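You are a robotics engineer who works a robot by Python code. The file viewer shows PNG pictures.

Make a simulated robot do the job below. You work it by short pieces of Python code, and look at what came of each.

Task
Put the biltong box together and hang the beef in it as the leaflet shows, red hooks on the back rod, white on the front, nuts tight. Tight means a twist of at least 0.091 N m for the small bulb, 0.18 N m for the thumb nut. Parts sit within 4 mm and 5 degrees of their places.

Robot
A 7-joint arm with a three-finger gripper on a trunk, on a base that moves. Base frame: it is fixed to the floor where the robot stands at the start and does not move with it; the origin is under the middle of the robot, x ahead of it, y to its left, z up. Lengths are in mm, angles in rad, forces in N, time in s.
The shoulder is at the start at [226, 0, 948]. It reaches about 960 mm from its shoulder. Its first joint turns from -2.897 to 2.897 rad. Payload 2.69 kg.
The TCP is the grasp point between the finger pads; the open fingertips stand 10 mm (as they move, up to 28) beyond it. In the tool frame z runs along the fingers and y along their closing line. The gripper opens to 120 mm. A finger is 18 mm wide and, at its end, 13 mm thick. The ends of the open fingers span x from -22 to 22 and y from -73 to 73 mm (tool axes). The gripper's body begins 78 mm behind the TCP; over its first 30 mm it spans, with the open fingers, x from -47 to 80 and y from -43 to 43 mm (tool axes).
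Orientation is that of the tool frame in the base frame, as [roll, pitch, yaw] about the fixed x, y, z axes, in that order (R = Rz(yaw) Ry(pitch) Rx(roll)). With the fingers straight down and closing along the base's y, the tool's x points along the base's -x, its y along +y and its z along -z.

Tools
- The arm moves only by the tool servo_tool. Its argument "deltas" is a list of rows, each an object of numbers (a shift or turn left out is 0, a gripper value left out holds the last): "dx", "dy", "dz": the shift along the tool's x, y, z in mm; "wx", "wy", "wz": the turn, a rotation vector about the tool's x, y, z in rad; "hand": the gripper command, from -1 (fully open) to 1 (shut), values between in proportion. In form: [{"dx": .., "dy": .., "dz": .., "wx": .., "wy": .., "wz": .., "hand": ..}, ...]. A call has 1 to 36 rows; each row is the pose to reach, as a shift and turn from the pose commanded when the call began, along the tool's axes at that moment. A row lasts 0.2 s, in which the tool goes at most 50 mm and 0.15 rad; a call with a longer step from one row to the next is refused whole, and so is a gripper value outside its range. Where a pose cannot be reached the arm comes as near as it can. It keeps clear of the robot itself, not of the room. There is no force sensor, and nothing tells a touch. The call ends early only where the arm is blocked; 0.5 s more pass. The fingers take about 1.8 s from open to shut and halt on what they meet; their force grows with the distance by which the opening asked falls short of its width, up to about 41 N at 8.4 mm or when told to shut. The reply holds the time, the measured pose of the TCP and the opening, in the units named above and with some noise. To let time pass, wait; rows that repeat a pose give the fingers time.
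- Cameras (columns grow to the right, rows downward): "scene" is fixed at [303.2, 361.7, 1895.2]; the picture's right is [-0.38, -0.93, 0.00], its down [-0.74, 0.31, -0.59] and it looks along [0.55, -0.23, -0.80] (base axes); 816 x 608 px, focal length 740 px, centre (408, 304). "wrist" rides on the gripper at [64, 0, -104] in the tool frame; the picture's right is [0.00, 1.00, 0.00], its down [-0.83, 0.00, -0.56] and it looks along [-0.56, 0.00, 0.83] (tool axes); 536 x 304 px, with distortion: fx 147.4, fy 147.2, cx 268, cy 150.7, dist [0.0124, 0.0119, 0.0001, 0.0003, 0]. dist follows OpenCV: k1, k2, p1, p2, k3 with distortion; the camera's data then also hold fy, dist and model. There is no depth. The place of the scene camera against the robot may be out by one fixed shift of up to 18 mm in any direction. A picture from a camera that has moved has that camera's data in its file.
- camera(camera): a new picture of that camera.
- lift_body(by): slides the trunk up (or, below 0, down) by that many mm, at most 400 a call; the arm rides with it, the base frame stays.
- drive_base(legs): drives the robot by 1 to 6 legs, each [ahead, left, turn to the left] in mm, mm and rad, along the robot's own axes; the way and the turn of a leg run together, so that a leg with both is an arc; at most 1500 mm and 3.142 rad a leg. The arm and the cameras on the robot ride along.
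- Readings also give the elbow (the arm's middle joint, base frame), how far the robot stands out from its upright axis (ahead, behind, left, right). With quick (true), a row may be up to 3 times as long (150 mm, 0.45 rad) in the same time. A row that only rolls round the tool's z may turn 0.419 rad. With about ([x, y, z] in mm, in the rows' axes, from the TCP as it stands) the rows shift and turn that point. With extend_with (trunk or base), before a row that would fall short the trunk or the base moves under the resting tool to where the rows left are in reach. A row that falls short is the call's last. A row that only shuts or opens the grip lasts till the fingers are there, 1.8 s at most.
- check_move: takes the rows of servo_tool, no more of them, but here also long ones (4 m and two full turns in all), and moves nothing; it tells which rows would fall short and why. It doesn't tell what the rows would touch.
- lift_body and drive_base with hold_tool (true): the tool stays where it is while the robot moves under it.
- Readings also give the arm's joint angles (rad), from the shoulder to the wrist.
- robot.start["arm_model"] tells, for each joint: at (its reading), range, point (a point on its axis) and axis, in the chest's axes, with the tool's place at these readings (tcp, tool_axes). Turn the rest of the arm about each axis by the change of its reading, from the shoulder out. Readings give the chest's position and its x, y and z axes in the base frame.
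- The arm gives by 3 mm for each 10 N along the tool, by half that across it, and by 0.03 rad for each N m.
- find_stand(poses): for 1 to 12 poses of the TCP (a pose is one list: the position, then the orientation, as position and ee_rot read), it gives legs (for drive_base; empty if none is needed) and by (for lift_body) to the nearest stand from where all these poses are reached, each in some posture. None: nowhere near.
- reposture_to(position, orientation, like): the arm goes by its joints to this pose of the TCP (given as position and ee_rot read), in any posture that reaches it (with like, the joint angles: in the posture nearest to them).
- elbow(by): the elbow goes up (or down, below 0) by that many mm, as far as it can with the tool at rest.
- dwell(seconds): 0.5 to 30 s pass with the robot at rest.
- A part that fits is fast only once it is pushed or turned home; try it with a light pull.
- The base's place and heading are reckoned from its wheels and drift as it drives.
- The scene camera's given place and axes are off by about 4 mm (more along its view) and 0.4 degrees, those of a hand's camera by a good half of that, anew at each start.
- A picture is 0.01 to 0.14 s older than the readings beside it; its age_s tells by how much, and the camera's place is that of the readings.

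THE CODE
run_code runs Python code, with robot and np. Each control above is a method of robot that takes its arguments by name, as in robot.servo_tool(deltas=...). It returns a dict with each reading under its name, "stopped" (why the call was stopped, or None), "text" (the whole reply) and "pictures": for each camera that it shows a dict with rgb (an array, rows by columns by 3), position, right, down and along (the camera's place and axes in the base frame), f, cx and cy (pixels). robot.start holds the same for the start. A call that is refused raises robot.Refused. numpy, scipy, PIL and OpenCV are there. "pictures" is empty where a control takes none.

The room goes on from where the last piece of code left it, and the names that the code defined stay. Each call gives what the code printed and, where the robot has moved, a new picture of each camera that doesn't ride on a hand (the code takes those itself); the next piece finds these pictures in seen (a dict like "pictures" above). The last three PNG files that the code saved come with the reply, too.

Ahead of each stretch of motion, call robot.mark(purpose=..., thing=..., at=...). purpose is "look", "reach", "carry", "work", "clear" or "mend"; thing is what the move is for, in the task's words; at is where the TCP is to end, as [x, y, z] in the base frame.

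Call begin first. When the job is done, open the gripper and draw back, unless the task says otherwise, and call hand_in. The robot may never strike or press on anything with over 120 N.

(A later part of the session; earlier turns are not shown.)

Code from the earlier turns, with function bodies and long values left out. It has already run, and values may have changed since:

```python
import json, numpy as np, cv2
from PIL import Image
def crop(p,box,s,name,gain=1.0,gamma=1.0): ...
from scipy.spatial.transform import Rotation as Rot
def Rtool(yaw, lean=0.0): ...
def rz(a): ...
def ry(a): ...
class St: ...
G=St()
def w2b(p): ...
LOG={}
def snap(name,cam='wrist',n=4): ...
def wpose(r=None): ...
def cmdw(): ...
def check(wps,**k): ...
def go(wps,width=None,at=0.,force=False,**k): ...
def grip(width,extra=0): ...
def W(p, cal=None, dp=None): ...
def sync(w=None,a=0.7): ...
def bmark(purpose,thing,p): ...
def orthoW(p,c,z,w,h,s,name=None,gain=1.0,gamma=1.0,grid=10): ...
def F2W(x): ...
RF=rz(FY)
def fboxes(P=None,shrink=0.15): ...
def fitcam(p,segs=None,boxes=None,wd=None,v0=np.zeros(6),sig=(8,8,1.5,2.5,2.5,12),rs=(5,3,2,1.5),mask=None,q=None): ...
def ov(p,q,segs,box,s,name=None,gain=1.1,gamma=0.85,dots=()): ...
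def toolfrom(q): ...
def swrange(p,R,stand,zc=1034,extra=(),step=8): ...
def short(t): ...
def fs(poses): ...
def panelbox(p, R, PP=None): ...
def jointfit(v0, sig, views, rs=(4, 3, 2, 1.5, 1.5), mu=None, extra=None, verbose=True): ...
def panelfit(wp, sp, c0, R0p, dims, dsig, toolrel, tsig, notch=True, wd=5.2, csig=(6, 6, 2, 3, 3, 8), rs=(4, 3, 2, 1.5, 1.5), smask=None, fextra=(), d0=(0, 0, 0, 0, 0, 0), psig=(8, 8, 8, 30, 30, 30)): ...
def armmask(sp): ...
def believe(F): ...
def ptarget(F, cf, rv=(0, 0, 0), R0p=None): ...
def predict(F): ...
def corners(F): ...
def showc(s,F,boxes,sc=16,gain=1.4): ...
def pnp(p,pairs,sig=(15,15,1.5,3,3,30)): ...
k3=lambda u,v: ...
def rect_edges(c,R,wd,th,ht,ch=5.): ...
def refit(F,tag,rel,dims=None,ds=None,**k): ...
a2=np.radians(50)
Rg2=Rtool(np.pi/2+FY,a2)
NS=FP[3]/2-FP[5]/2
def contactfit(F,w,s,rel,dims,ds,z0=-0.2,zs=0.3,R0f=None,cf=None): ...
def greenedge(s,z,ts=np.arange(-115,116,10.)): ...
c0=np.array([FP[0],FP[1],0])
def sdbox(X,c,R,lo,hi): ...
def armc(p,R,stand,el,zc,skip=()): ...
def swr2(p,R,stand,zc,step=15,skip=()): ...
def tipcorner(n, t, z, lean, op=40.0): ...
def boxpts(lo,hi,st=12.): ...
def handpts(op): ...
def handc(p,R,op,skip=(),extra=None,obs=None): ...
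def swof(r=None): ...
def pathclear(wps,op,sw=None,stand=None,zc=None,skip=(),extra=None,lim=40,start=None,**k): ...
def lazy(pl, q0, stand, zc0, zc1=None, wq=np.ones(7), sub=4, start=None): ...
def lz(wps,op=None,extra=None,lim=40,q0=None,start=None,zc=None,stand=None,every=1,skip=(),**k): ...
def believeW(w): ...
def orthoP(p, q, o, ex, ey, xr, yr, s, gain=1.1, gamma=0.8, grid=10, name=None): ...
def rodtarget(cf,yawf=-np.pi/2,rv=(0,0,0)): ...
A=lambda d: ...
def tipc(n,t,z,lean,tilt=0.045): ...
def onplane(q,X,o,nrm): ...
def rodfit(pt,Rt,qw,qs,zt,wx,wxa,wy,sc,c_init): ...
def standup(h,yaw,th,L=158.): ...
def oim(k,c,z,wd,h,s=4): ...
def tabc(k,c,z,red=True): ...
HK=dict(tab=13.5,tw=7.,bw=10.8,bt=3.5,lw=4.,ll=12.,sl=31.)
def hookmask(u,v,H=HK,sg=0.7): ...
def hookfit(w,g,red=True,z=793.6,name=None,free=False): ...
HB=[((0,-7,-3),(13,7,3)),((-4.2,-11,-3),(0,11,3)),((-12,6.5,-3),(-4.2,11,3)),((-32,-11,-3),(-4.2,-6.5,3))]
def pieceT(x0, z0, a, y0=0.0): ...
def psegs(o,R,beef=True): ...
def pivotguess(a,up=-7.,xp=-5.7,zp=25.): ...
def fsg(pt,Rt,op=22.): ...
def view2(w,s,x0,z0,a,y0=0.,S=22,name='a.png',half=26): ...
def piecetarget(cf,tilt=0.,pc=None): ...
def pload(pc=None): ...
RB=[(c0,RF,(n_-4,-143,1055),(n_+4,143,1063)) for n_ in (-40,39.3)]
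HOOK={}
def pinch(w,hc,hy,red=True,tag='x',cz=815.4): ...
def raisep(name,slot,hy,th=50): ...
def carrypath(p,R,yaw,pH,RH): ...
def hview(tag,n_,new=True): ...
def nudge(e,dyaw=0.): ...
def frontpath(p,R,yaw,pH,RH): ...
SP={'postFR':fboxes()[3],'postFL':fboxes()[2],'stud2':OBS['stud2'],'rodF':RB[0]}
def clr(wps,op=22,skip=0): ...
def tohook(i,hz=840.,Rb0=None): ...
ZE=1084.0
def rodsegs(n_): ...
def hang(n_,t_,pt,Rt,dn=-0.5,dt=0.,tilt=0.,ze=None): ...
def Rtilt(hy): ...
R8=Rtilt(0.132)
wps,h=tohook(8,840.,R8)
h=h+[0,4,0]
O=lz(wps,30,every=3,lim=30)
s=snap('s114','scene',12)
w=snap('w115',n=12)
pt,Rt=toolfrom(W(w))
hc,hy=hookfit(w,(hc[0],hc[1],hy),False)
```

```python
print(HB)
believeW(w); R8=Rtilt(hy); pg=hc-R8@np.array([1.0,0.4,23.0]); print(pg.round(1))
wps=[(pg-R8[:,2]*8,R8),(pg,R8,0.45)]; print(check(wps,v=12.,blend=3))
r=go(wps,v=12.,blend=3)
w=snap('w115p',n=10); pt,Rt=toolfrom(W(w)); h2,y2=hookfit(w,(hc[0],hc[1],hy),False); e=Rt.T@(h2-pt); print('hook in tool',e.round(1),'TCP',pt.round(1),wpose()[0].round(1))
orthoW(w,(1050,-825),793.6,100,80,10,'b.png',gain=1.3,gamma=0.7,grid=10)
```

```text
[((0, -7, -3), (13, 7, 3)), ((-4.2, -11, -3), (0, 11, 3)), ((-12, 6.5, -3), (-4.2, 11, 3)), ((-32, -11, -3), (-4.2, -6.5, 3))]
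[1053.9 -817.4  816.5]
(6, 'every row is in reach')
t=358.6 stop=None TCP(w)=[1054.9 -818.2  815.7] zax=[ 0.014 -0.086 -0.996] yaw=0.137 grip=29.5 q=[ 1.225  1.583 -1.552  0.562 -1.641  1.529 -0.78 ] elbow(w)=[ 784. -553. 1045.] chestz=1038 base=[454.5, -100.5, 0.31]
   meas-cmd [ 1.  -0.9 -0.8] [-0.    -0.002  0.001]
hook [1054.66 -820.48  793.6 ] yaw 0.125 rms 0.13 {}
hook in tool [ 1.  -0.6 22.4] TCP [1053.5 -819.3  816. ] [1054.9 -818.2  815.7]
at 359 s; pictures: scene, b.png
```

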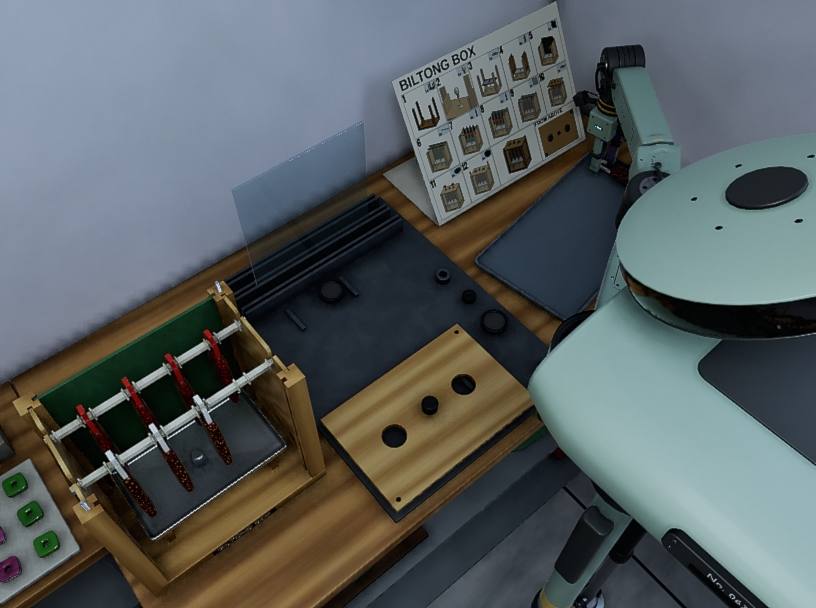

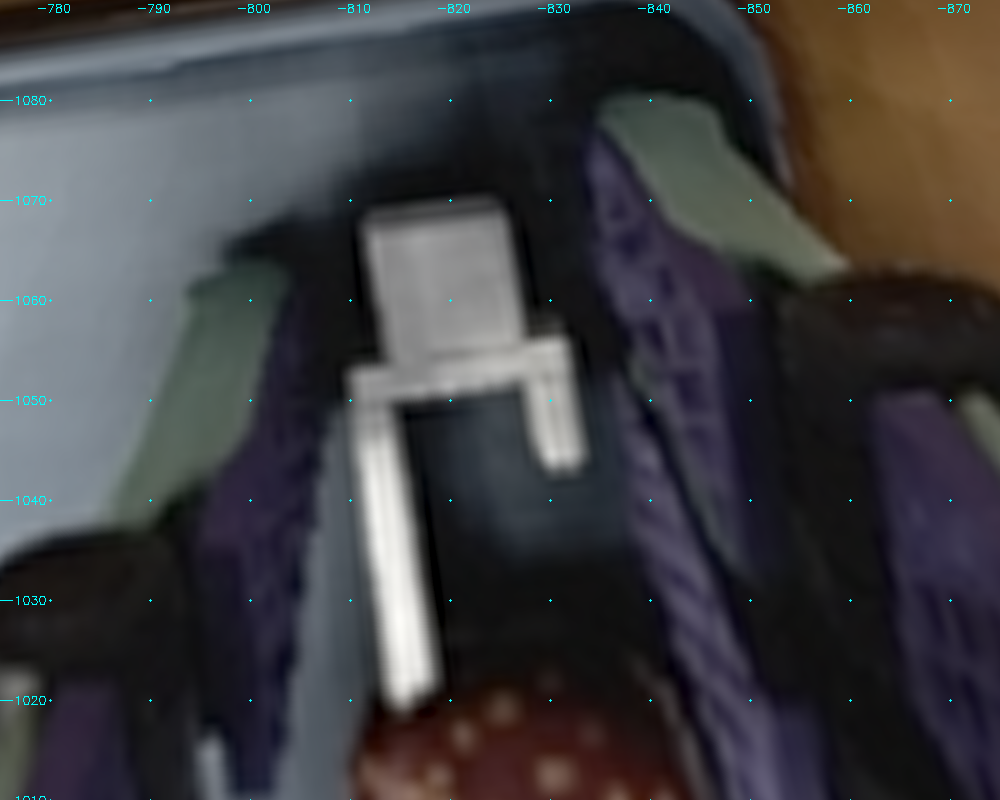

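```python
grip(21.2); p0,R0g=cmdw(); bmark('carry','fourth white-hook beef',piecetarget((-40,-90,1067.2))[0])
arc=[(p0-R0g[:,0]*L*(1-np.cos(A(t)))-R0g[:,2]*L*np.sin(A(t)),R0g) for t,L in ((8,155),(16,155),(24,155),(32,154),(41,153),(50,152))]
r=go(arc,v=17.,blend=6)
grip(17)
w=snap('w116',n=8); s=snap('s116','scene',12); view2(w,s,-3.0,22.5,A(48))
Image.fromarray(np.clip(w['rgb'],0,255).astype(np.uint8)).resize((1608,912),Image.BICUBIC).save('b.png')
```

```text
t=359.7 stop=None TCP(w)=[1054.9 -818.2  815.5] zax=[ 0.007 -0.091 -0.996] yaw=0.138 grip=22.5 q=[ 1.225  1.585 -1.555  0.569 -1.646  1.529 -0.773] elbow(w)=[ 784. -553. 1045.] chestz=1038 base=[454.5, -100.5, 0.31]
t=362.0 stop=None TCP(w)=[ 998.1 -816.   931.8] zax=[ 0.009 -0.091 -0.996] yaw=0.138 grip=21.9 q=[ 1.421  1.74  -1.491  0.819 -1.574  1.686 -0.717] elbow(w)=[ 718. -577. 1103.] chestz=1038 base=[454.5, -100.5, 0.31]
   meas-cmd [-0.6 -1.3 -0.7] [-0.005  0.003  0.002]
t=362.6 stop=None TCP(w)=[ 998.2 -815.9  931.8] zax=[ 0.009 -0.091 -0.996] yaw=0.138 grip=21.9 q=[ 1.421  1.74  -1.491  0.819 -1.574  1.686 -0.717] elbow(w)=[ 718. -577. 1103.] chestz=1038 base=[454.4, -100.5, 0.31]
at 363 s; pictures: scene, a.png, b.png
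```

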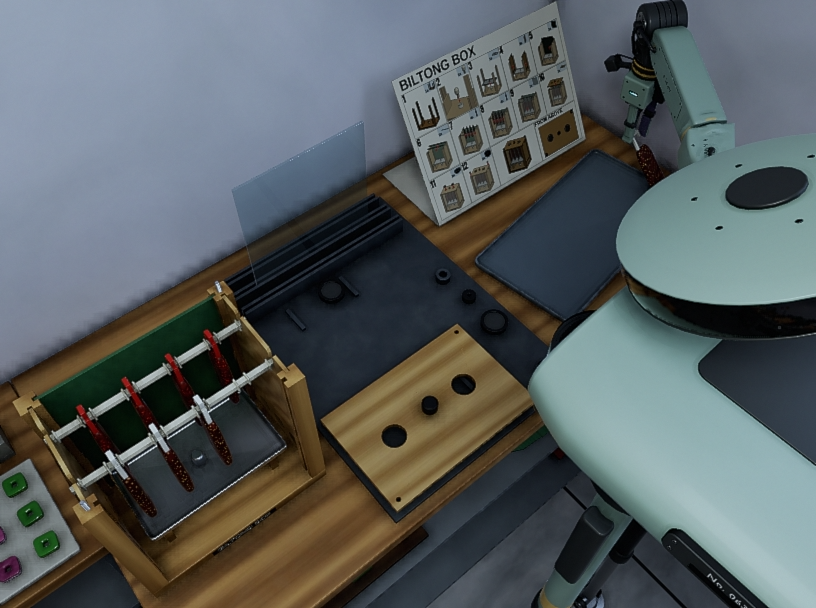

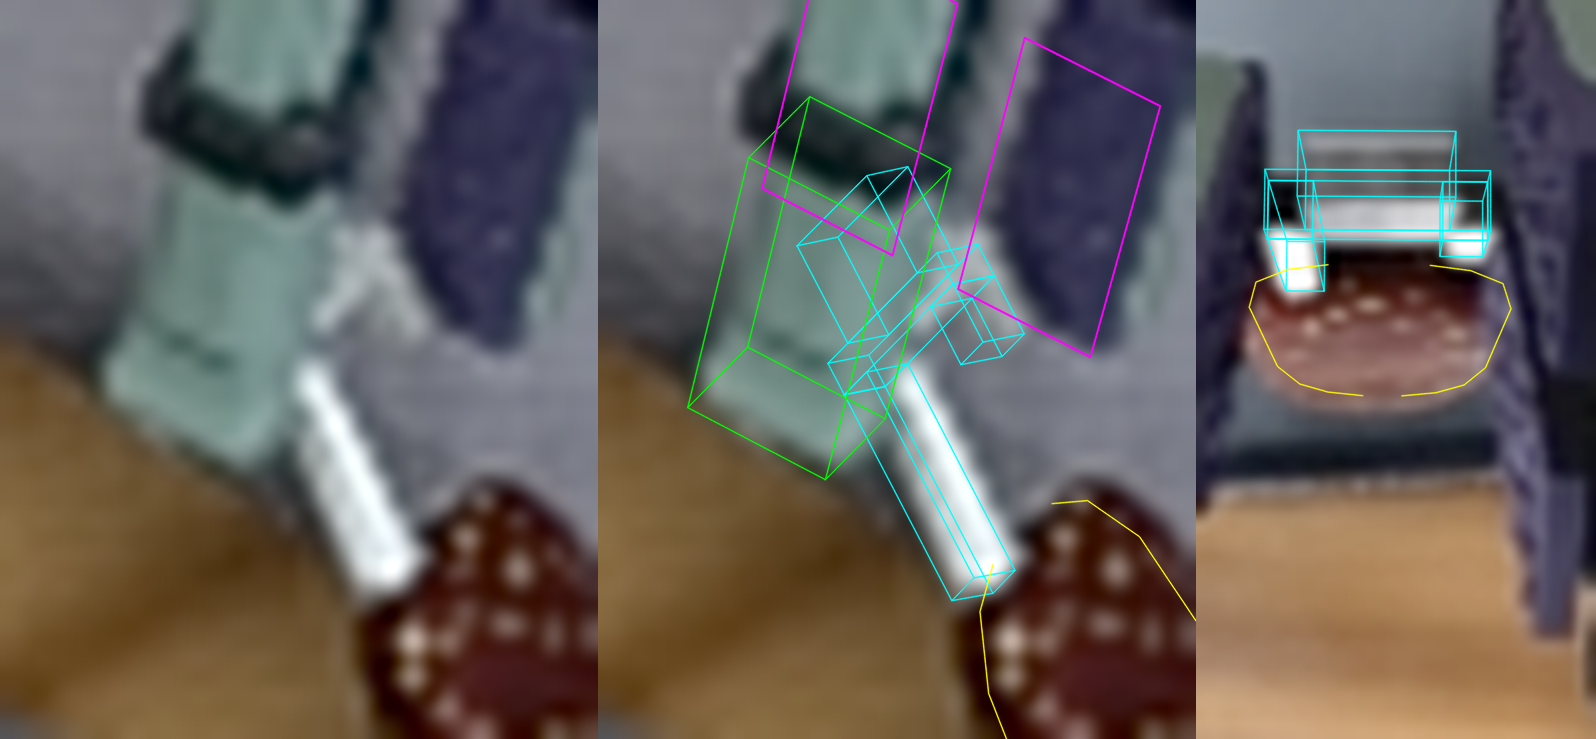

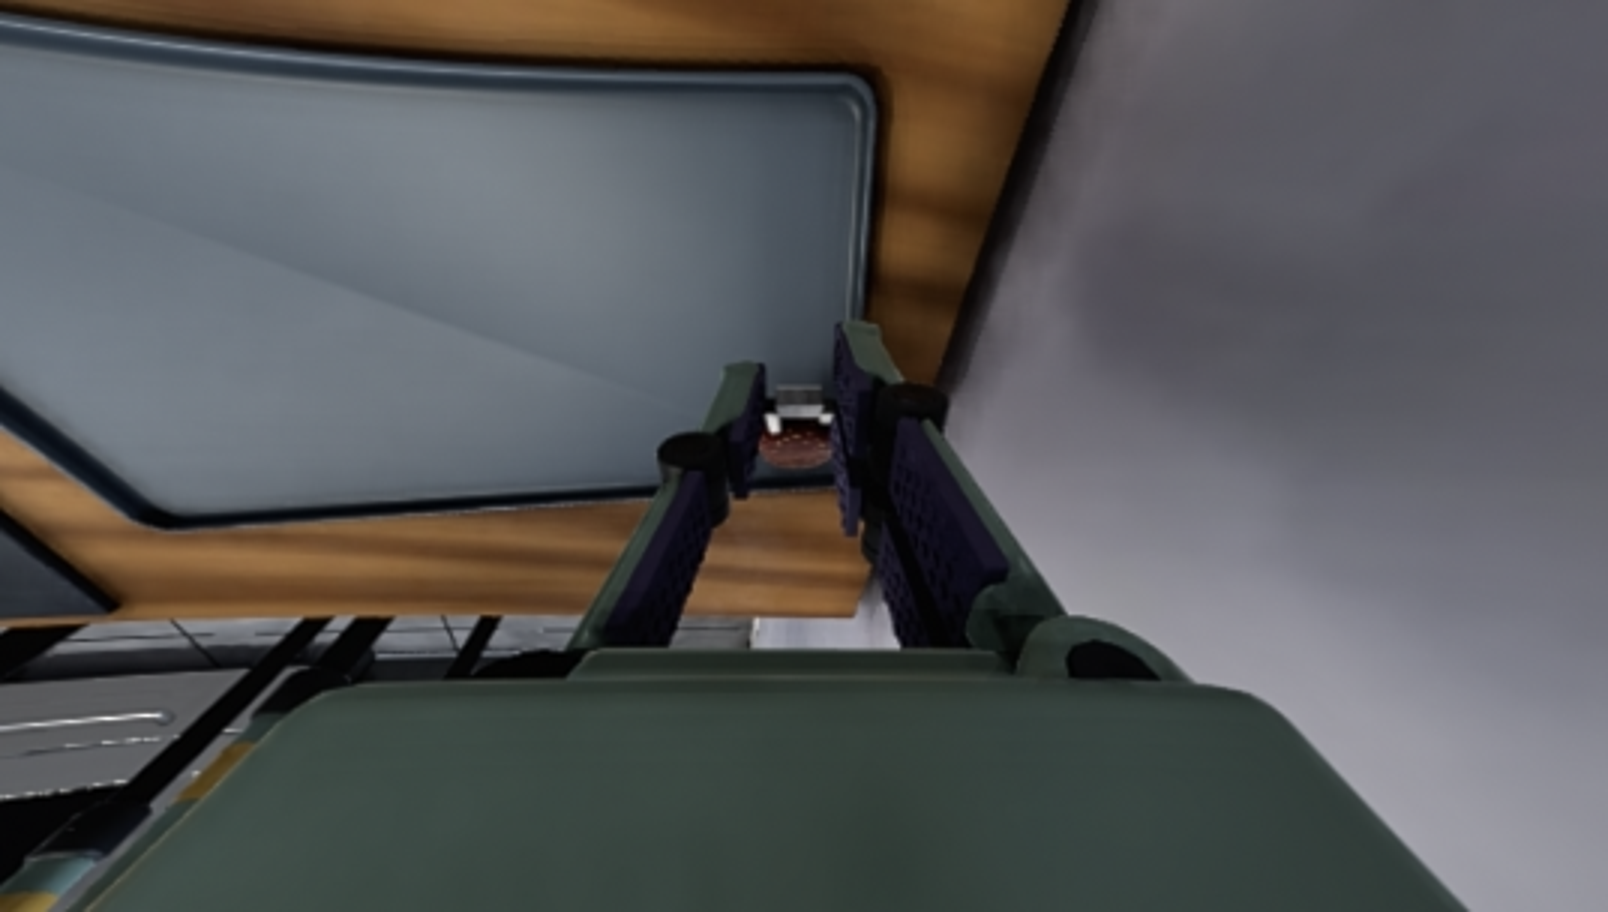

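```python
view2(w,s,-4.0,22.4,A(47.5))
G.pc=(-4.0,22.4,A(47.5),0.); sync(w)
print(SP.keys()); SP['sideR']=[b for b in G.inst][0]; SP['sideL']=[b for b in G.inst][1]
for b in G.inst: print([np.round(x,1) for x in b[:2]])
for TL in (A(-3),A(-4.5),A(-6)):
    pH,RH=piecetarget((-73,-88.5,ZE+3),TL); p,R=cmdw(); wps=frontpath(p,R,hy,pH,RH); print(pH.round(1),RH[:,2].round(2))
    clr(wps,skip=40)
    for cf in [(-73,-88.5,1084),(-40,-88.5,1084),(-40,-88.5,1067.2)]:
        p_,R_=piecetarget(cf,TL); print(cf,{k:(round(v[0],1),v[1]) for k,v in handc(p_,R_,22,extra=pload(),obs=SP).items()},{k:(round(v[0],1),v[1]) for k,v in handc(p_,R_,30,obs=SP).items() if k in('postFR','sideR','sideL')})
print(check(wps))
```

```text
read-cmd [-0.6 -1.2 -0.7]  cam-cmd [-0.6 -1.6 -0.4] [-0.003  0.004 -0.001]
dict_keys(['postFR', 'postFL', 'stud2', 'rodF'])
[array([963. , 194.6,   0. ]), array([[ 1.,  0.,  0.],
       [-0.,  1.,  0.],
       [ 0.,  0.,  1.]])]
[array([963. , 194.6,   0. ]), array([[ 1.,  0.,  0.],
       [-0.,  1.,  0.],
       [ 0.,  0.,  1.]])]
[array([963. , 194.6,   0. ]), array([[ 1.,  0.,  0.],
       [-0.,  1.,  0.],
       [ 0.,  0.,  1.]])]
[ 888.8   95.8 1106.8] [ 0.01  0.64 -0.77]
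postFR 7 fing | postFL 191 fing | stud2 200 fing | rodF 9 fing | sideR 19 kn | sideL 201 fing
(-73, -88.5, 1084) {'postFR': (np.float64(15.7), 'fing'), 'postFL': (np.float64(190.4), 'fing'), 'stud2': (np.float64(200.5), 'fing'), 'rodF': (np.float64(6.3), 'fing'), 'sideR': (np.float64(17.4), 'kn'), 'sideL': (np.float64(200.5), 'fing')} {'postFR': (np.float64(17.9), 'kn'), 'sideR': (np.float64(17.4), 'kn'), 'sideL': (np.float64(200.5), 'fing')}
(-40, -88.5, 1084) {'postFR': (np.float64(22.2), 'kn'), 'postFL': (np.float64(195.3), 'fing'), 'stud2': (np.float64(206.7), 'fing'), 'rodF': (np.float64(0.6), 'load'), 'sideR': (np.float64(17.4), 'kn'), 'sideL': (np.float64(200.5), 'fing')} {'postFR': (np.float64(22.2), 'kn'), 'sideR': (np.float64(17.4), 'kn'), 'sideL': (np.float64(200.5), 'fing')}
(-40, -88.5, 1067.2) {'postFR': (np.float64(10.3), 'kn'), 'postFL': (np.float64(194.9), 'fing'), 'stud2': (np.float64(206.8), 'fing'), 'rodF': (np.float64(7.0), 'fing'), 'sideR': (np.float64(6.6), 'kn'), 'sideL': (np.float64(200.2), 'fing')} {'postFR': (np.float64(10.3), 'kn'), 'sideR': (np.float64(6.6), 'kn'), 'sideL': (np.float64(200.2), 'fing')}
[ 888.8   96.4 1107.1] [ 0.01  0.62 -0.79]
postFR 7 fing | postFL 190 fing | stud2 200 fing | rodF 9 fing | sideR 19 fing | sideL 200 fing
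(-73, -88.5, 1084) {'postFR': (np.float64(16.0), 'fing'), 'postFL': (np.float64(190.0), 'fing'), 'stud2': (np.float64(200.2), 'fing'), 'rodF': (np.float64(6.5), 'fing'), 'sideR': (np.float64(18.4), 'kn'), 'sideL': (np.float64(200.2), 'fing')} {'postFR': (np.float64(18.6), 'kn'), 'sideR': (np.float64(18.4), 'kn'), 'sideL': (np.float64(200.2), 'fing')}
(-40, -88.5, 1084) {'postFR': (np.float64(22.1), 'load'), 'postFL': (np.float64(194.9), 'fing'), 'stud2': (np.float64(206.4), 'fing'), 'rodF': (np.float64(0.4), 'load'), 'sideR': (np.float64(18.4), 'kn'), 'sideL': (np.float64(200.2), 'fing')} {'postFR': (np.float64(23.0), 'kn'), 'sideR': (np.float64(18.4), 'kn'), 'sideL': (np.float64(200.2), 'fing')}
(-40, -88.5, 1067.2) {'postFR': (np.float64(11.1), 'kn'), 'postFL': (np.float64(194.6), 'fing'), 'stud2': (np.float64(206.5), 'fing'), 'rodF': (np.float64(7.0), 'fing'), 'sideR': (np.float64(7.9), 'kn'), 'sideL': (np.float64(199.9), 'fing')} {'postFR': (np.float64(11.1), 'kn'), 'sideR': (np.float64(7.9), 'kn'), 'sideL': (np.float64(199.9), 'fing')}
[ 888.8   96.9 1107.4] [ 0.01  0.59 -0.8 ]
postFR 7 load | postFL 190 fing | stud2 200 fing | rodF 10 fing | sideR 20 fing | sideL 200 fing
(-73, -88.5, 1084) {'postFR': (np.float64(11.8), 'load'), 'postFL': (np.float64(189.7), 'fing'), 'stud2': (np.float64(199.9), 'fing'), 'rodF': (np.float64(6.8), 'fing'), 'sideR': (np.float64(19.3), 'kn'), 'sideL': (np.float64(199.9), 'fing')} {'postFR': (np.float64(19.3), 'kn'), 'sideR': (np.float64(19.3), 'kn'), 'sideL': (np.float64(199.9), 'fing')}
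(-40, -88.5, 1084) {'postFR': (np.float64(19.2), 'load'), 'postFL': (np.float64(194.6), 'fing'), 'stud2': (np.float64(206.1), 'fing'), 'rodF': (np.float64(0.1), 'load'), 'sideR': (np.float64(19.3), 'kn'), 'sideL': (np.float64(199.9), 'fing')} {'postFR': (np.float64(23.8), 'thumb'), 'sideR': (np.float64(19.3), 'kn'), 'sideL': (np.float64(199.9), 'fing')}
(-40, -88.5, 1067.2) {'postFR': (np.float64(11.8), 'kn'), 'postFL': (np.float64(194.4), 'fing'), 'stud2': (np.float64(206.3), 'fing'), 'rodF': (np.float64(7.0), 'thumb'), 'sideR': (np.float64(9.1), 'kn'), 'sideL': (np.float64(199.6), 'fing')} {'postFR': (np.float64(11.8), 'kn'), 'sideR': (np.float64(9.1), 'kn'), 'sideL': (np.float64(199.6), 'fing')}
(30, 'every row is in reach')
at 363 s; pictures: scene, a.png
```

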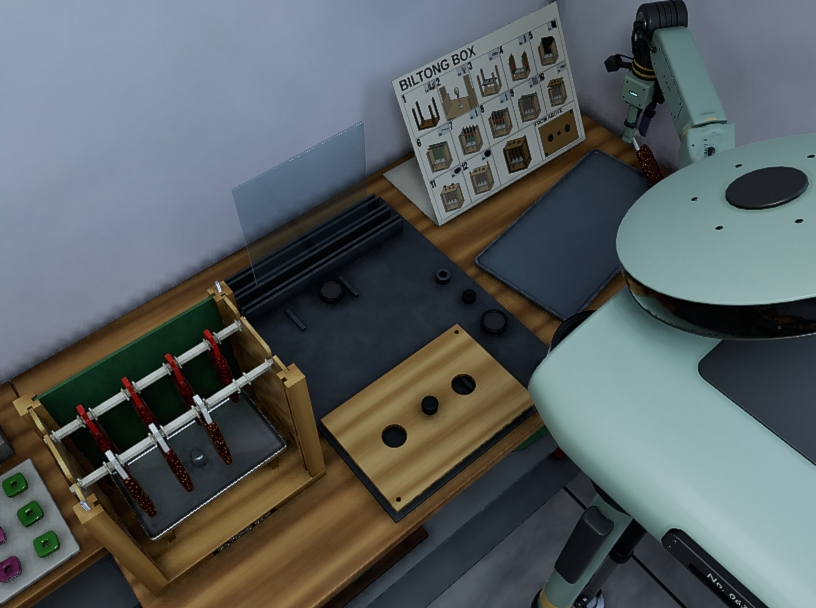

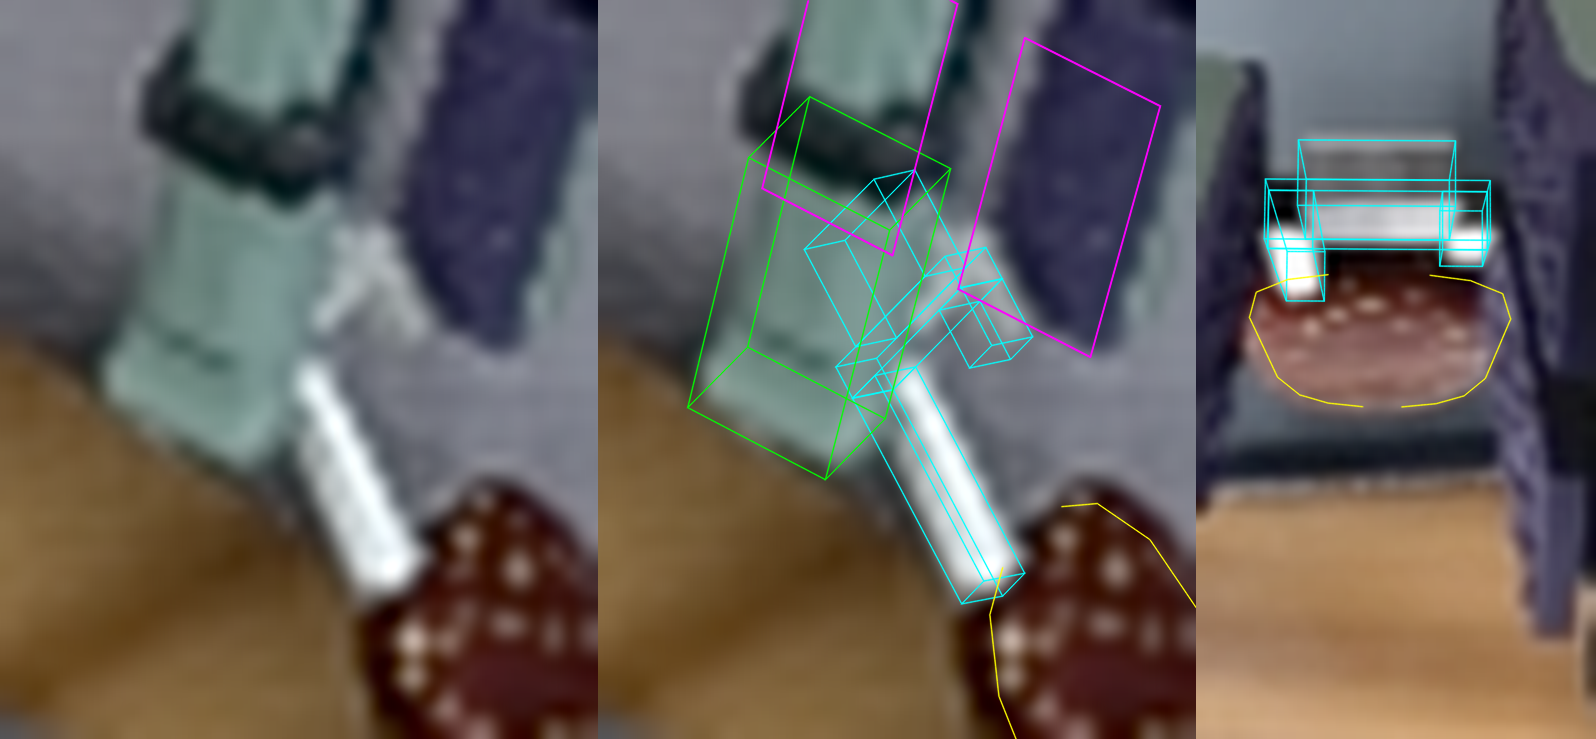

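```python
TL=A(-3.)
pH,RH=piecetarget((-73,-87.5,ZE+4),TL); p,R=cmdw(); wps=frontpath(p,R,hy,pH,RH)
wps[3]=((812,15,1120),RH); wps[4]=((820,104,1119),RH); wps[5]=((pH[0]-27,pH[1]+10,pH[2]+7),RH,0.8)
clr(wps,skip=40); O=lz(wps,22,pload(),every=3,lim=25)
r=go(wps)
w,s,pt,Rt=hview('117',-40)
v,qw=fitcam(w,boxes=fboxes()+G.inst+RB,wd=22,sig=(1.2,1.2,1.2,3,3,4),rs=(3,2,1.5)); pt2,Rt2=toolfrom(qw); o,_=pieceT(*G.pc); print((RF.T@(pt2+Rt2@o-c0)).round(1))
```

```text
postFR 17 fing | postFL 182 fing | stud2 190 fing | rodF 10 load | sideR 21 kn | sideL 193 fing
u1.19 [1007. -777.  975.] sw97 el[ 695. -577. 1107.] m0.26 q7=-0.8  || 
u1.83 [ 998. -674. 1026.] sw106 el[ 621. -587. 1088.] m0.27 q7=-0.8  || 
u2.20 [ 975. -561. 1052.] sw110 el[ 587. -587. 1068.] m0.28 q7=-0.7  || 
u2.47 [ 948. -446. 1068.] sw111 el[ 578. -586. 1062.] m0.32 q7=-0.6  || 
u2.74 [ 921. -331. 1084.] sw111 el[ 596. -588. 1069.] m0.42 q7=-0.5  || 
u3.02 [ 893. -216. 1100.] sw106 el[ 643. -585. 1097.] m0.27 q7=-0.3  || 
u3.50 [ 854. -103. 1110.] sw91 el[ 702. -561. 1159.] m0.17 q7=-0.2  || 
u3.97 [ 815.    9. 1119.] sw68 el[ 764. -494. 1241.] m0.07 q7=-0.1  || 
u5.59 [ 845.  105. 1116.] sw53 el[ 799. -403. 1303.] m-0.18 q7=-0.1  || frame:-3fing
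u7.00 [ 889.   97. 1108.] sw57 el[ 815. -407. 1288.] m-0.13 q7=-0.2  || frame:-45load
t=369.2 stop=None TCP(w)=[ 886.4   95.9 1107.2] zax=[ 0.005  0.638 -0.77 ] yaw=1.559 grip=21.9 q=[ 0.602  1.88  -0.963  2.15  -1.091  1.187  0.208] elbow(w)=[ 918. -392. 1164.] chestz=1036 base=[454.5, -100.5, 0.31]
   meas-cmd [-2.4 -0.9 -0.6] [0.003 0.002 0.003]
origin [ -76.5  -89.2 1085.2] tool-cmd [-3.5 -1.7 -2.8] read-cmd [-2.4 -0.9 -0.6]
fit [-0.23  0.3   1.7  -0.26  1.05 -0.72] n 101 med 0.14 sd [0.37 0.43 0.37 2.74 2.15 1.06]
[ -76.9  -89.  1086.9]
at 369 s; pictures: scene, a.png, b.png
```

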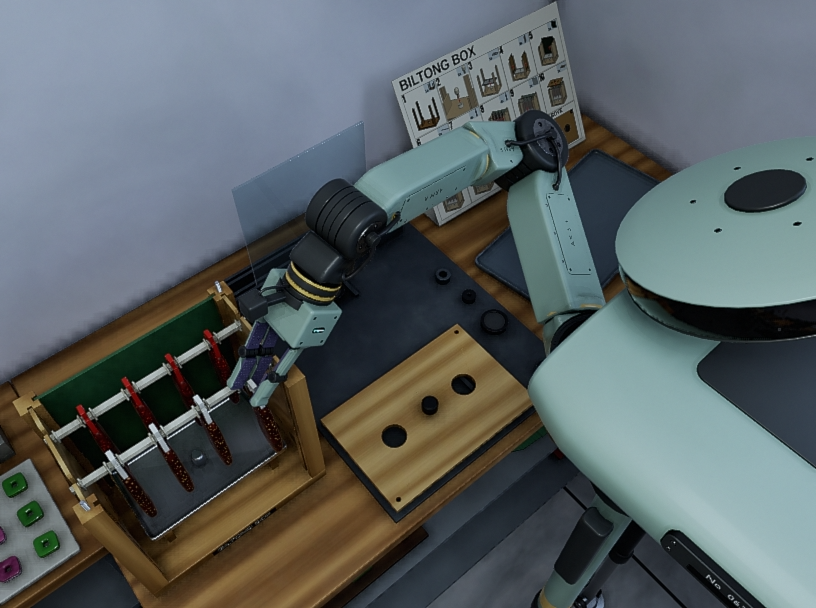

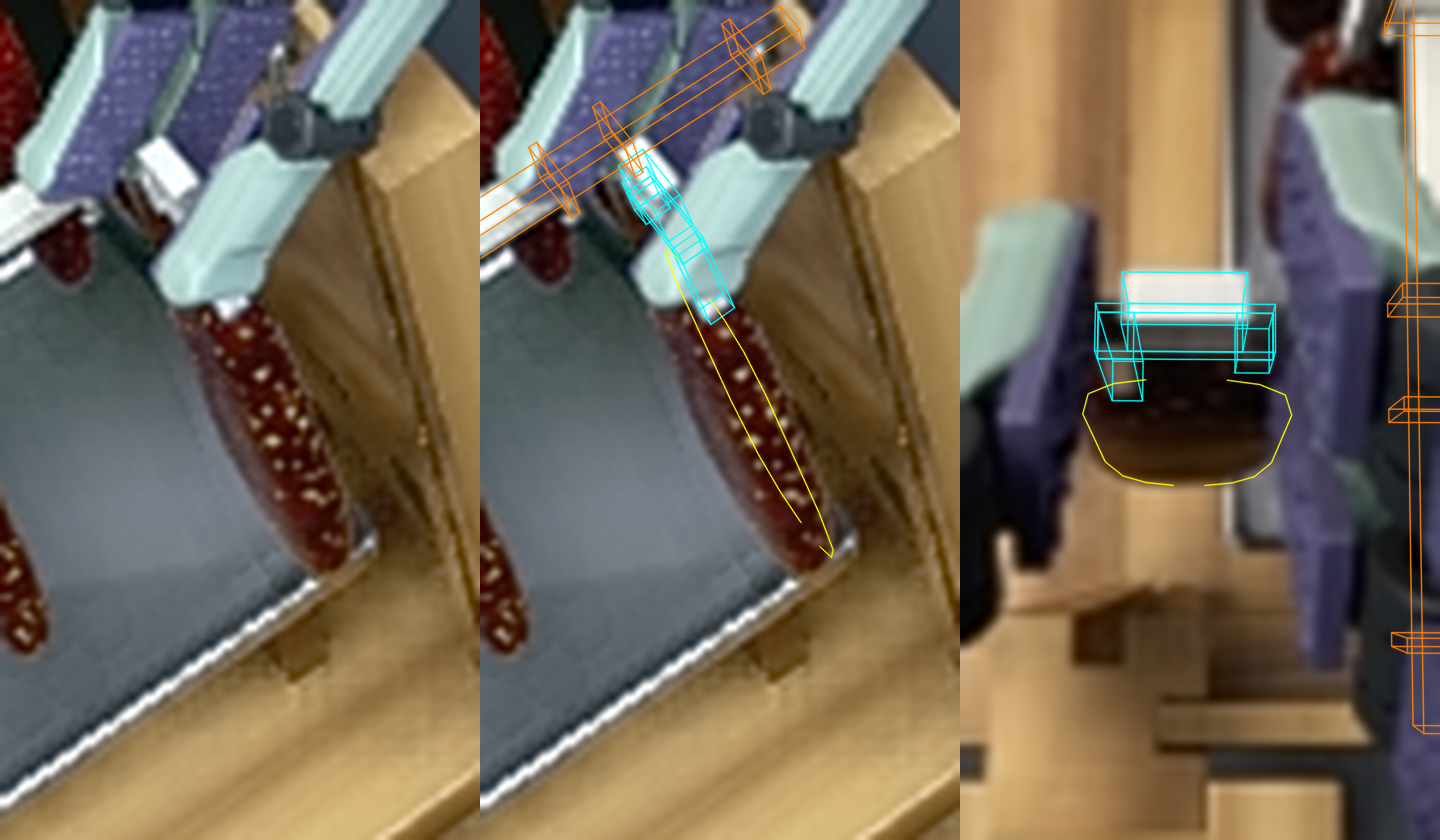

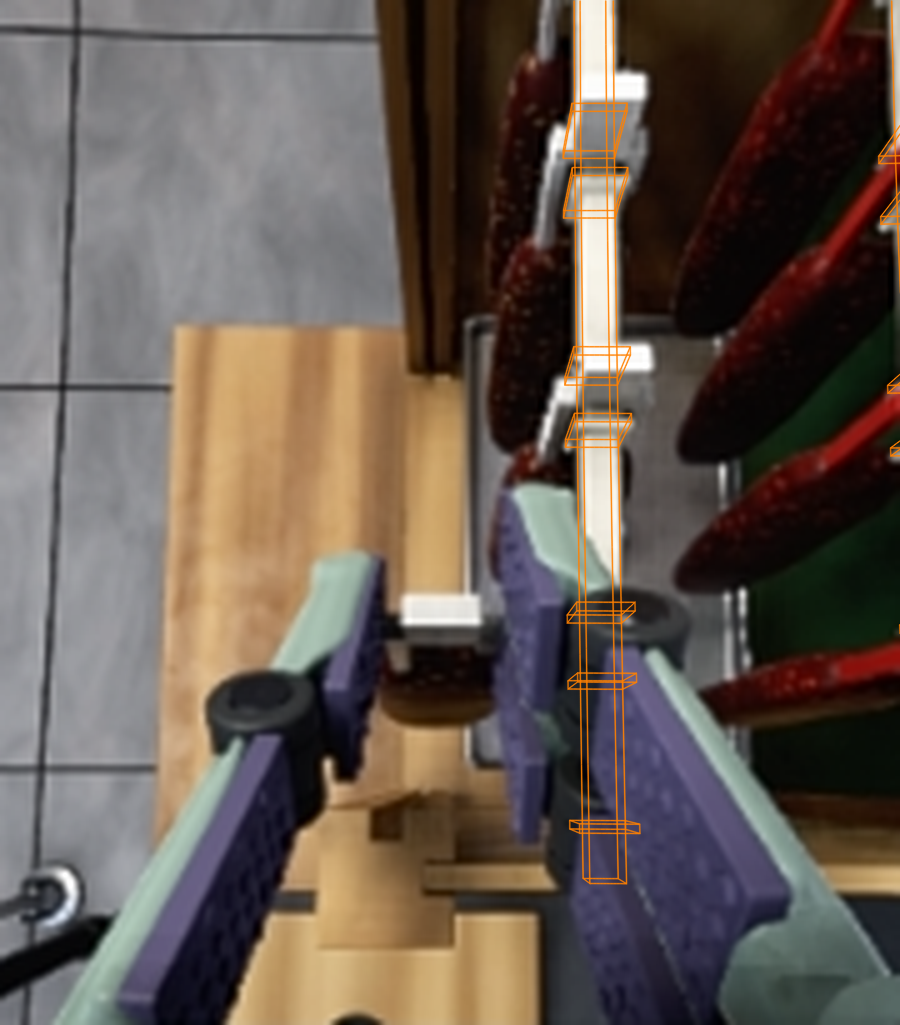

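```python
hang(-39.7,-88.3,pt2,Rt2,dn=-0.3,tilt=TL,ze=1084.2)
w,s,pt,Rt=hview('118',-40)
v,qw=fitcam(w,boxes=fboxes()+G.inst+RB,wd=22,sig=(1.2,1.2,1.2,3,3,4),rs=(3,2,1.5)); pt2,Rt2=toolfrom(qw); o,_=pieceT(*G.pc); print((RF.T@(pt2+Rt2@o-c0)).round(1))
```

```text
t=371.3 stop=None TCP(w)=[ 922.5   97.7 1087.2] zax=[ 0.012  0.633 -0.774] yaw=1.563 grip=21.9 q=[ 0.597  1.84  -1.033  2.1   -1.131  1.187  0.12 ] elbow(w)=[ 925. -390. 1149.] chestz=1036 base=[454.5, -100.5, 0.31]
   meas-cmd [0.7 2.1 0.1] [-0.003 -0.006  0.   ]
origin [ -38.9  -87.1 1068. ] tool-cmd [1.  1.2 0.8] read-cmd [0.7 2.1 0.1]
fit [-0.6  -1.62 -0.23 -1.04  0.15  3.29] n 73 med 0.15 sd [0.6  0.6  0.65 3.3  2.28 2.37]
[ -39.6  -88.9 1067.8]
at 371 s; pictures: scene, a.png, b.png
```

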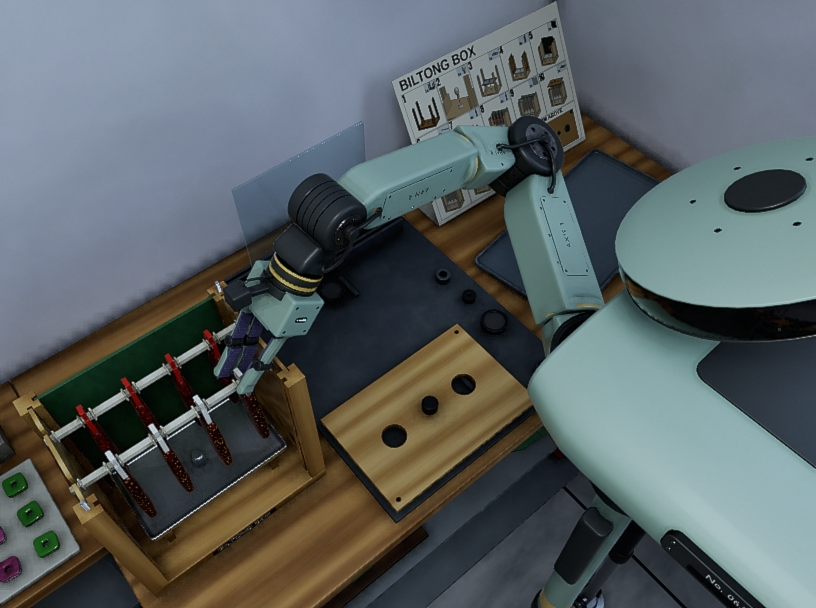

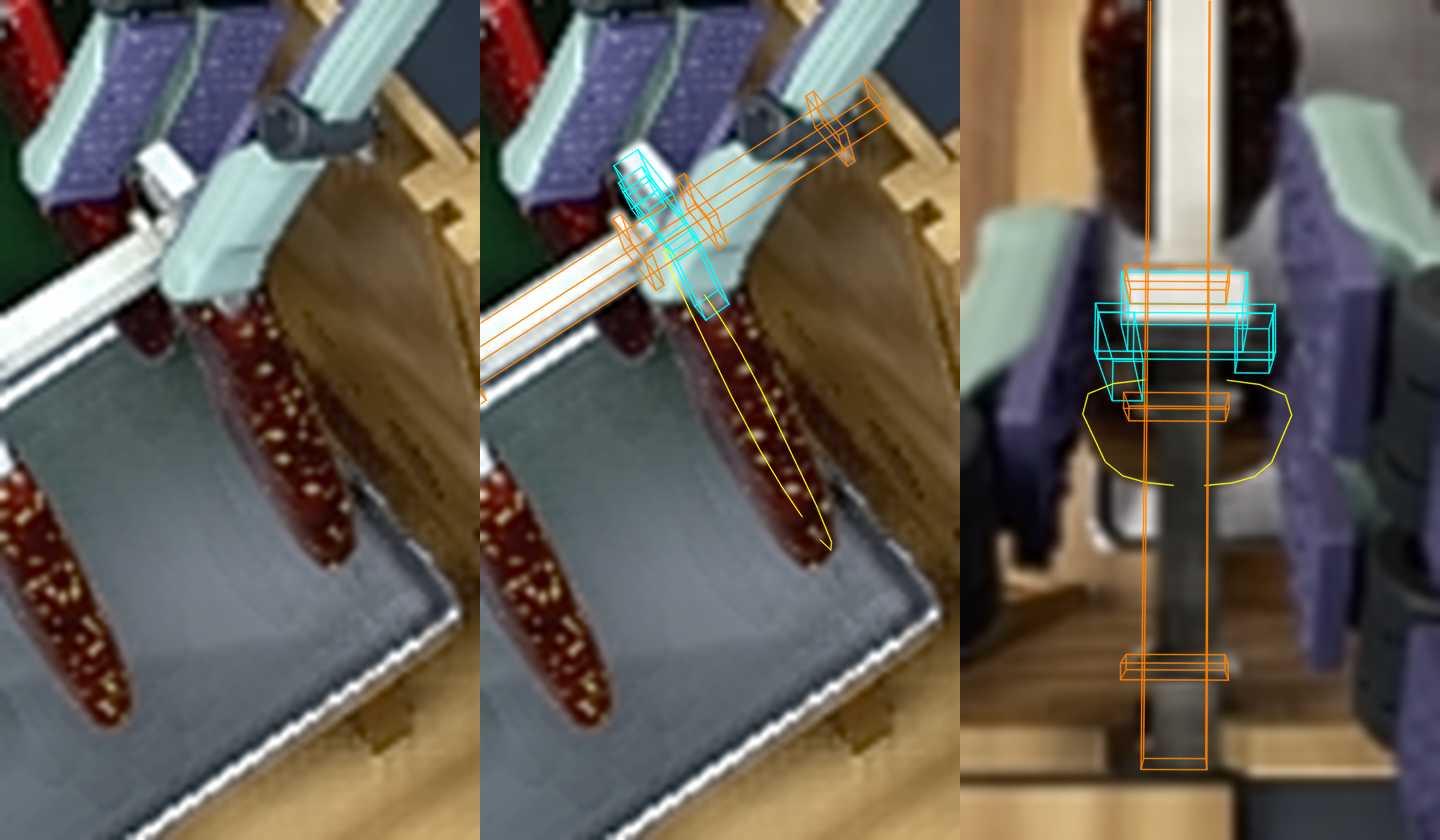

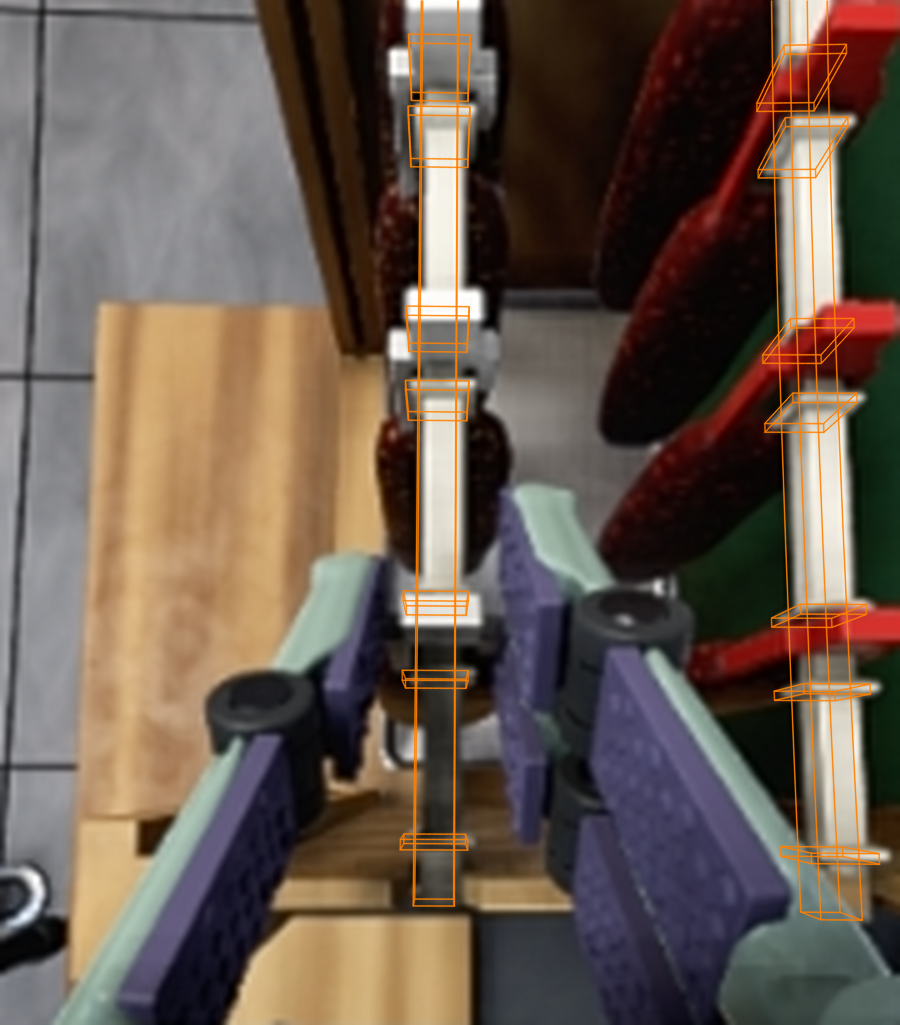

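```python
s=LOG['s116']; qs=W(s)
c0=F2W((0,0,0)); print(c0)
cP=np.array([1222.5,-196.5,787.7]); RP=rz(np.pi/2-0.012)
i1=ov(s,qs,[],(222,110,382,300),5,gain=1.1,gamma=1.0); i2=ov(s,qs,[(a,b,(255,0,0)) for a,b in rect_edges(cP,RP,258,4.9,278.5)],(222,110,382,300),5,gain=1.1,gamma=1.0)
Image.fromarray(np.hstack([i1,i2])).save('a.png')
Rg=Rtool(np.pi/2-0.014,a2); PG=np.array([1222,-197,1060.]); p,R=cmdw()
wps=[(p+[0,-8,42],R),((1020,-30,1158),Rtool(1.56,0.8)),((1180,-200,1145),Rg),(PG+[0,-20,58],Rg,0.7)]
O=lz(wps,28,every=2,lim=40); print(check(wps+[(PG,Rg)]))
FPp=F2W((-NS,0,0)); print(FPp)
w2=[(PG,Rg),(PG+[0,0,56],Rg),((1120,-185,1200),Rg2),((930,-130,1370),Rg2),((875,20,1378),Rg2),((FPp[0],FPp[1]-6,1378),Rg2),((FPp[0],FPp[1],1078),Rg2)]
print(check(wps+w2))
```

```text
[963.025 194.575   0.   ]
u0.23 [ 922.   94. 1097.] sw91 el[ 925. -395. 1151.] m0.32 q7=0.1  || frame:-23fing
u1.25 [ 947.   58. 1136.] sw98 el[ 916. -415. 1143.] m0.35 q7=0.0  || frame:16fing
u1.75 [ 995.   -0. 1151.] sw107 el[ 904. -446. 1110.] m0.45 q7=-0.2  || 
u2.16 [1046.  -57. 1156.] sw114 el[ 896. -463. 1086.] m0.52 q7=-0.3  || 
u2.49 [1099. -114. 1152.] sw119 el[ 893. -469. 1072.] m0.43 q7=-0.5  || 
u2.82 [1151. -170. 1147.] sw122 el[ 896. -466. 1071.] m0.33 q7=-0.7  || 
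u3.49 [1201. -208. 1132.] sw123 el[ 908. -450. 1076.] m0.26 q7=-0.9  || pane:30fing
u4.00 [1222. -217. 1118.] sw123 el[ 916. -439. 1076.] m0.24 q7=-1.0  || pane:19fing
(16, 'every row is in reach')
[876.166 195.669   0.   ]
(43, 'every row is in reach')
at 371 s; pictures: scene, a.png
```

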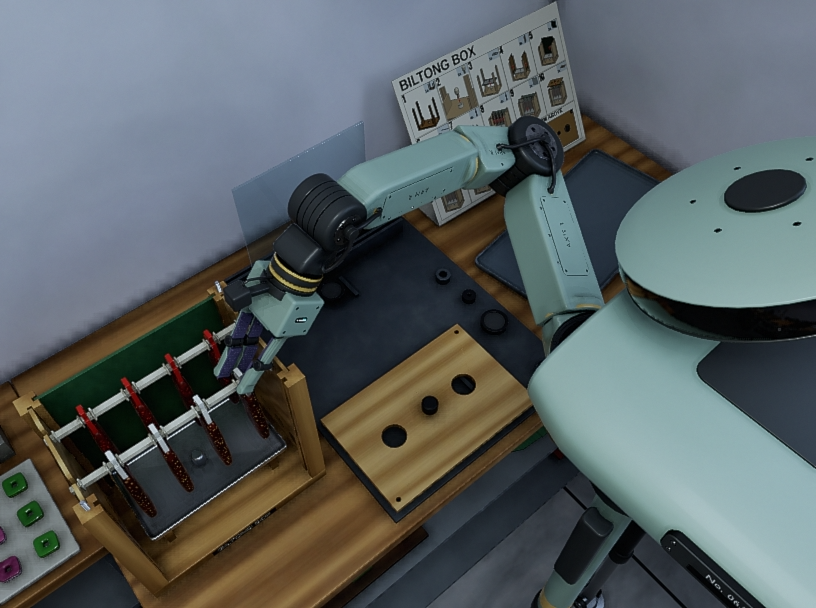

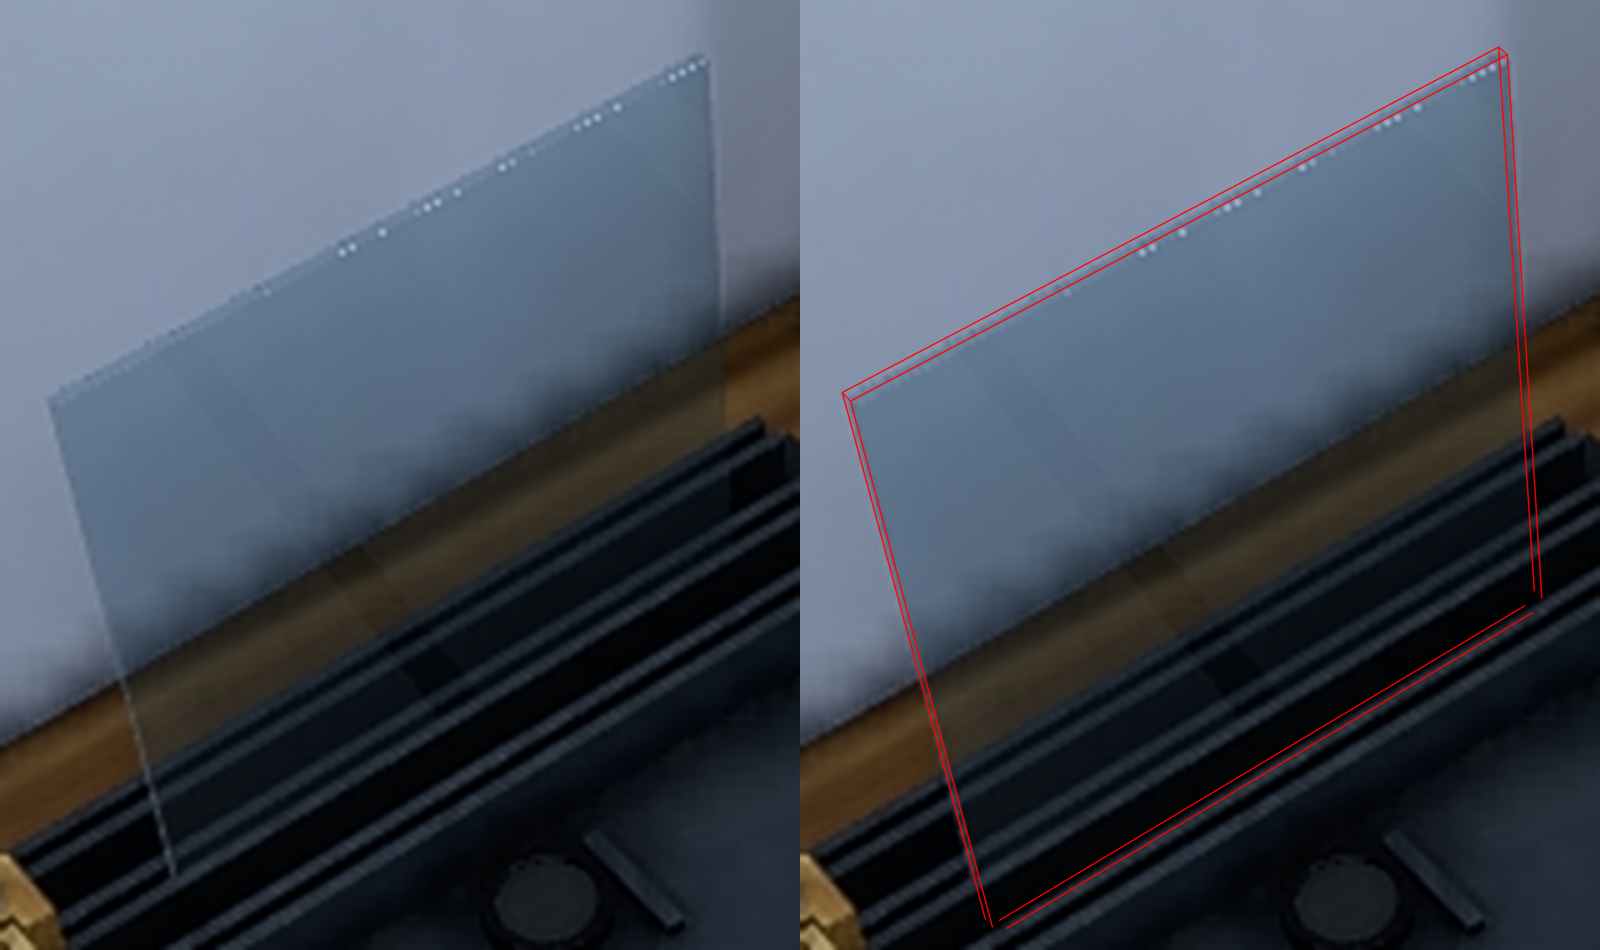

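```python
bmark('clear','fourth white-hook beef',cmdw()[0]+[0,-8,42]); grip(29)
G.cmd=(w2b(pt2),G.Rw.T@Rt2); p,R=cmdw()
PG=np.array([1220.5,-197.5,1060.])
bmark('reach','clear front pane',PG)
wps=[(p+[0,-8,44],R),((1020,-30,1162),Rtool(1.56,0.8)),((1180,-200,1145),Rg),(PG+[0,-20,58],Rg,0.7)]
r=go(wps)
w=snap('w119',n=30); sync(w,0.6); s=snap('s119','scene',16)
crop(w,(190,0,330,215),6,'a.png',1.6,0.65)
orthoP(s,W(s),F2W((0,0,1064)),-RF[:,1],RF[:,0],(-160,160),(-140,70),4.3,name='c.png')
```

```text
t=371.8 stop=None TCP(w)=[ 922.3   97.9 1087.1] zax=[ 0.005  0.633 -0.774] yaw=1.573 grip=28.6 q=[ 0.595  1.836 -1.033  2.096 -1.127  1.19   0.11 ] elbow(w)=[ 925. -390. 1147.] chestz=1036 base=[454.5, -100.5, 0.31]
t=375.3 stop=None TCP(w)=[1221.1 -214.3 1118.2] zax=[ 0.01   0.767 -0.642] yaw=1.563 grip=28.6 q=[ 0.716  1.628 -0.904  1.03  -1.047  1.765 -0.956] elbow(w)=[ 916. -439. 1076.] chestz=1036 base=[454.4, -100.5, 0.31]
   meas-cmd [0.6 3.2 0.2] [ 0.001 -0.003  0.003]
   read-cmd [0.6 3.2 0.2]  cam-cmd [-1.3  2.7 -0.7] [0.001 0.001 0.004]
at 375 s; pictures: scene, a.png, c.png
```

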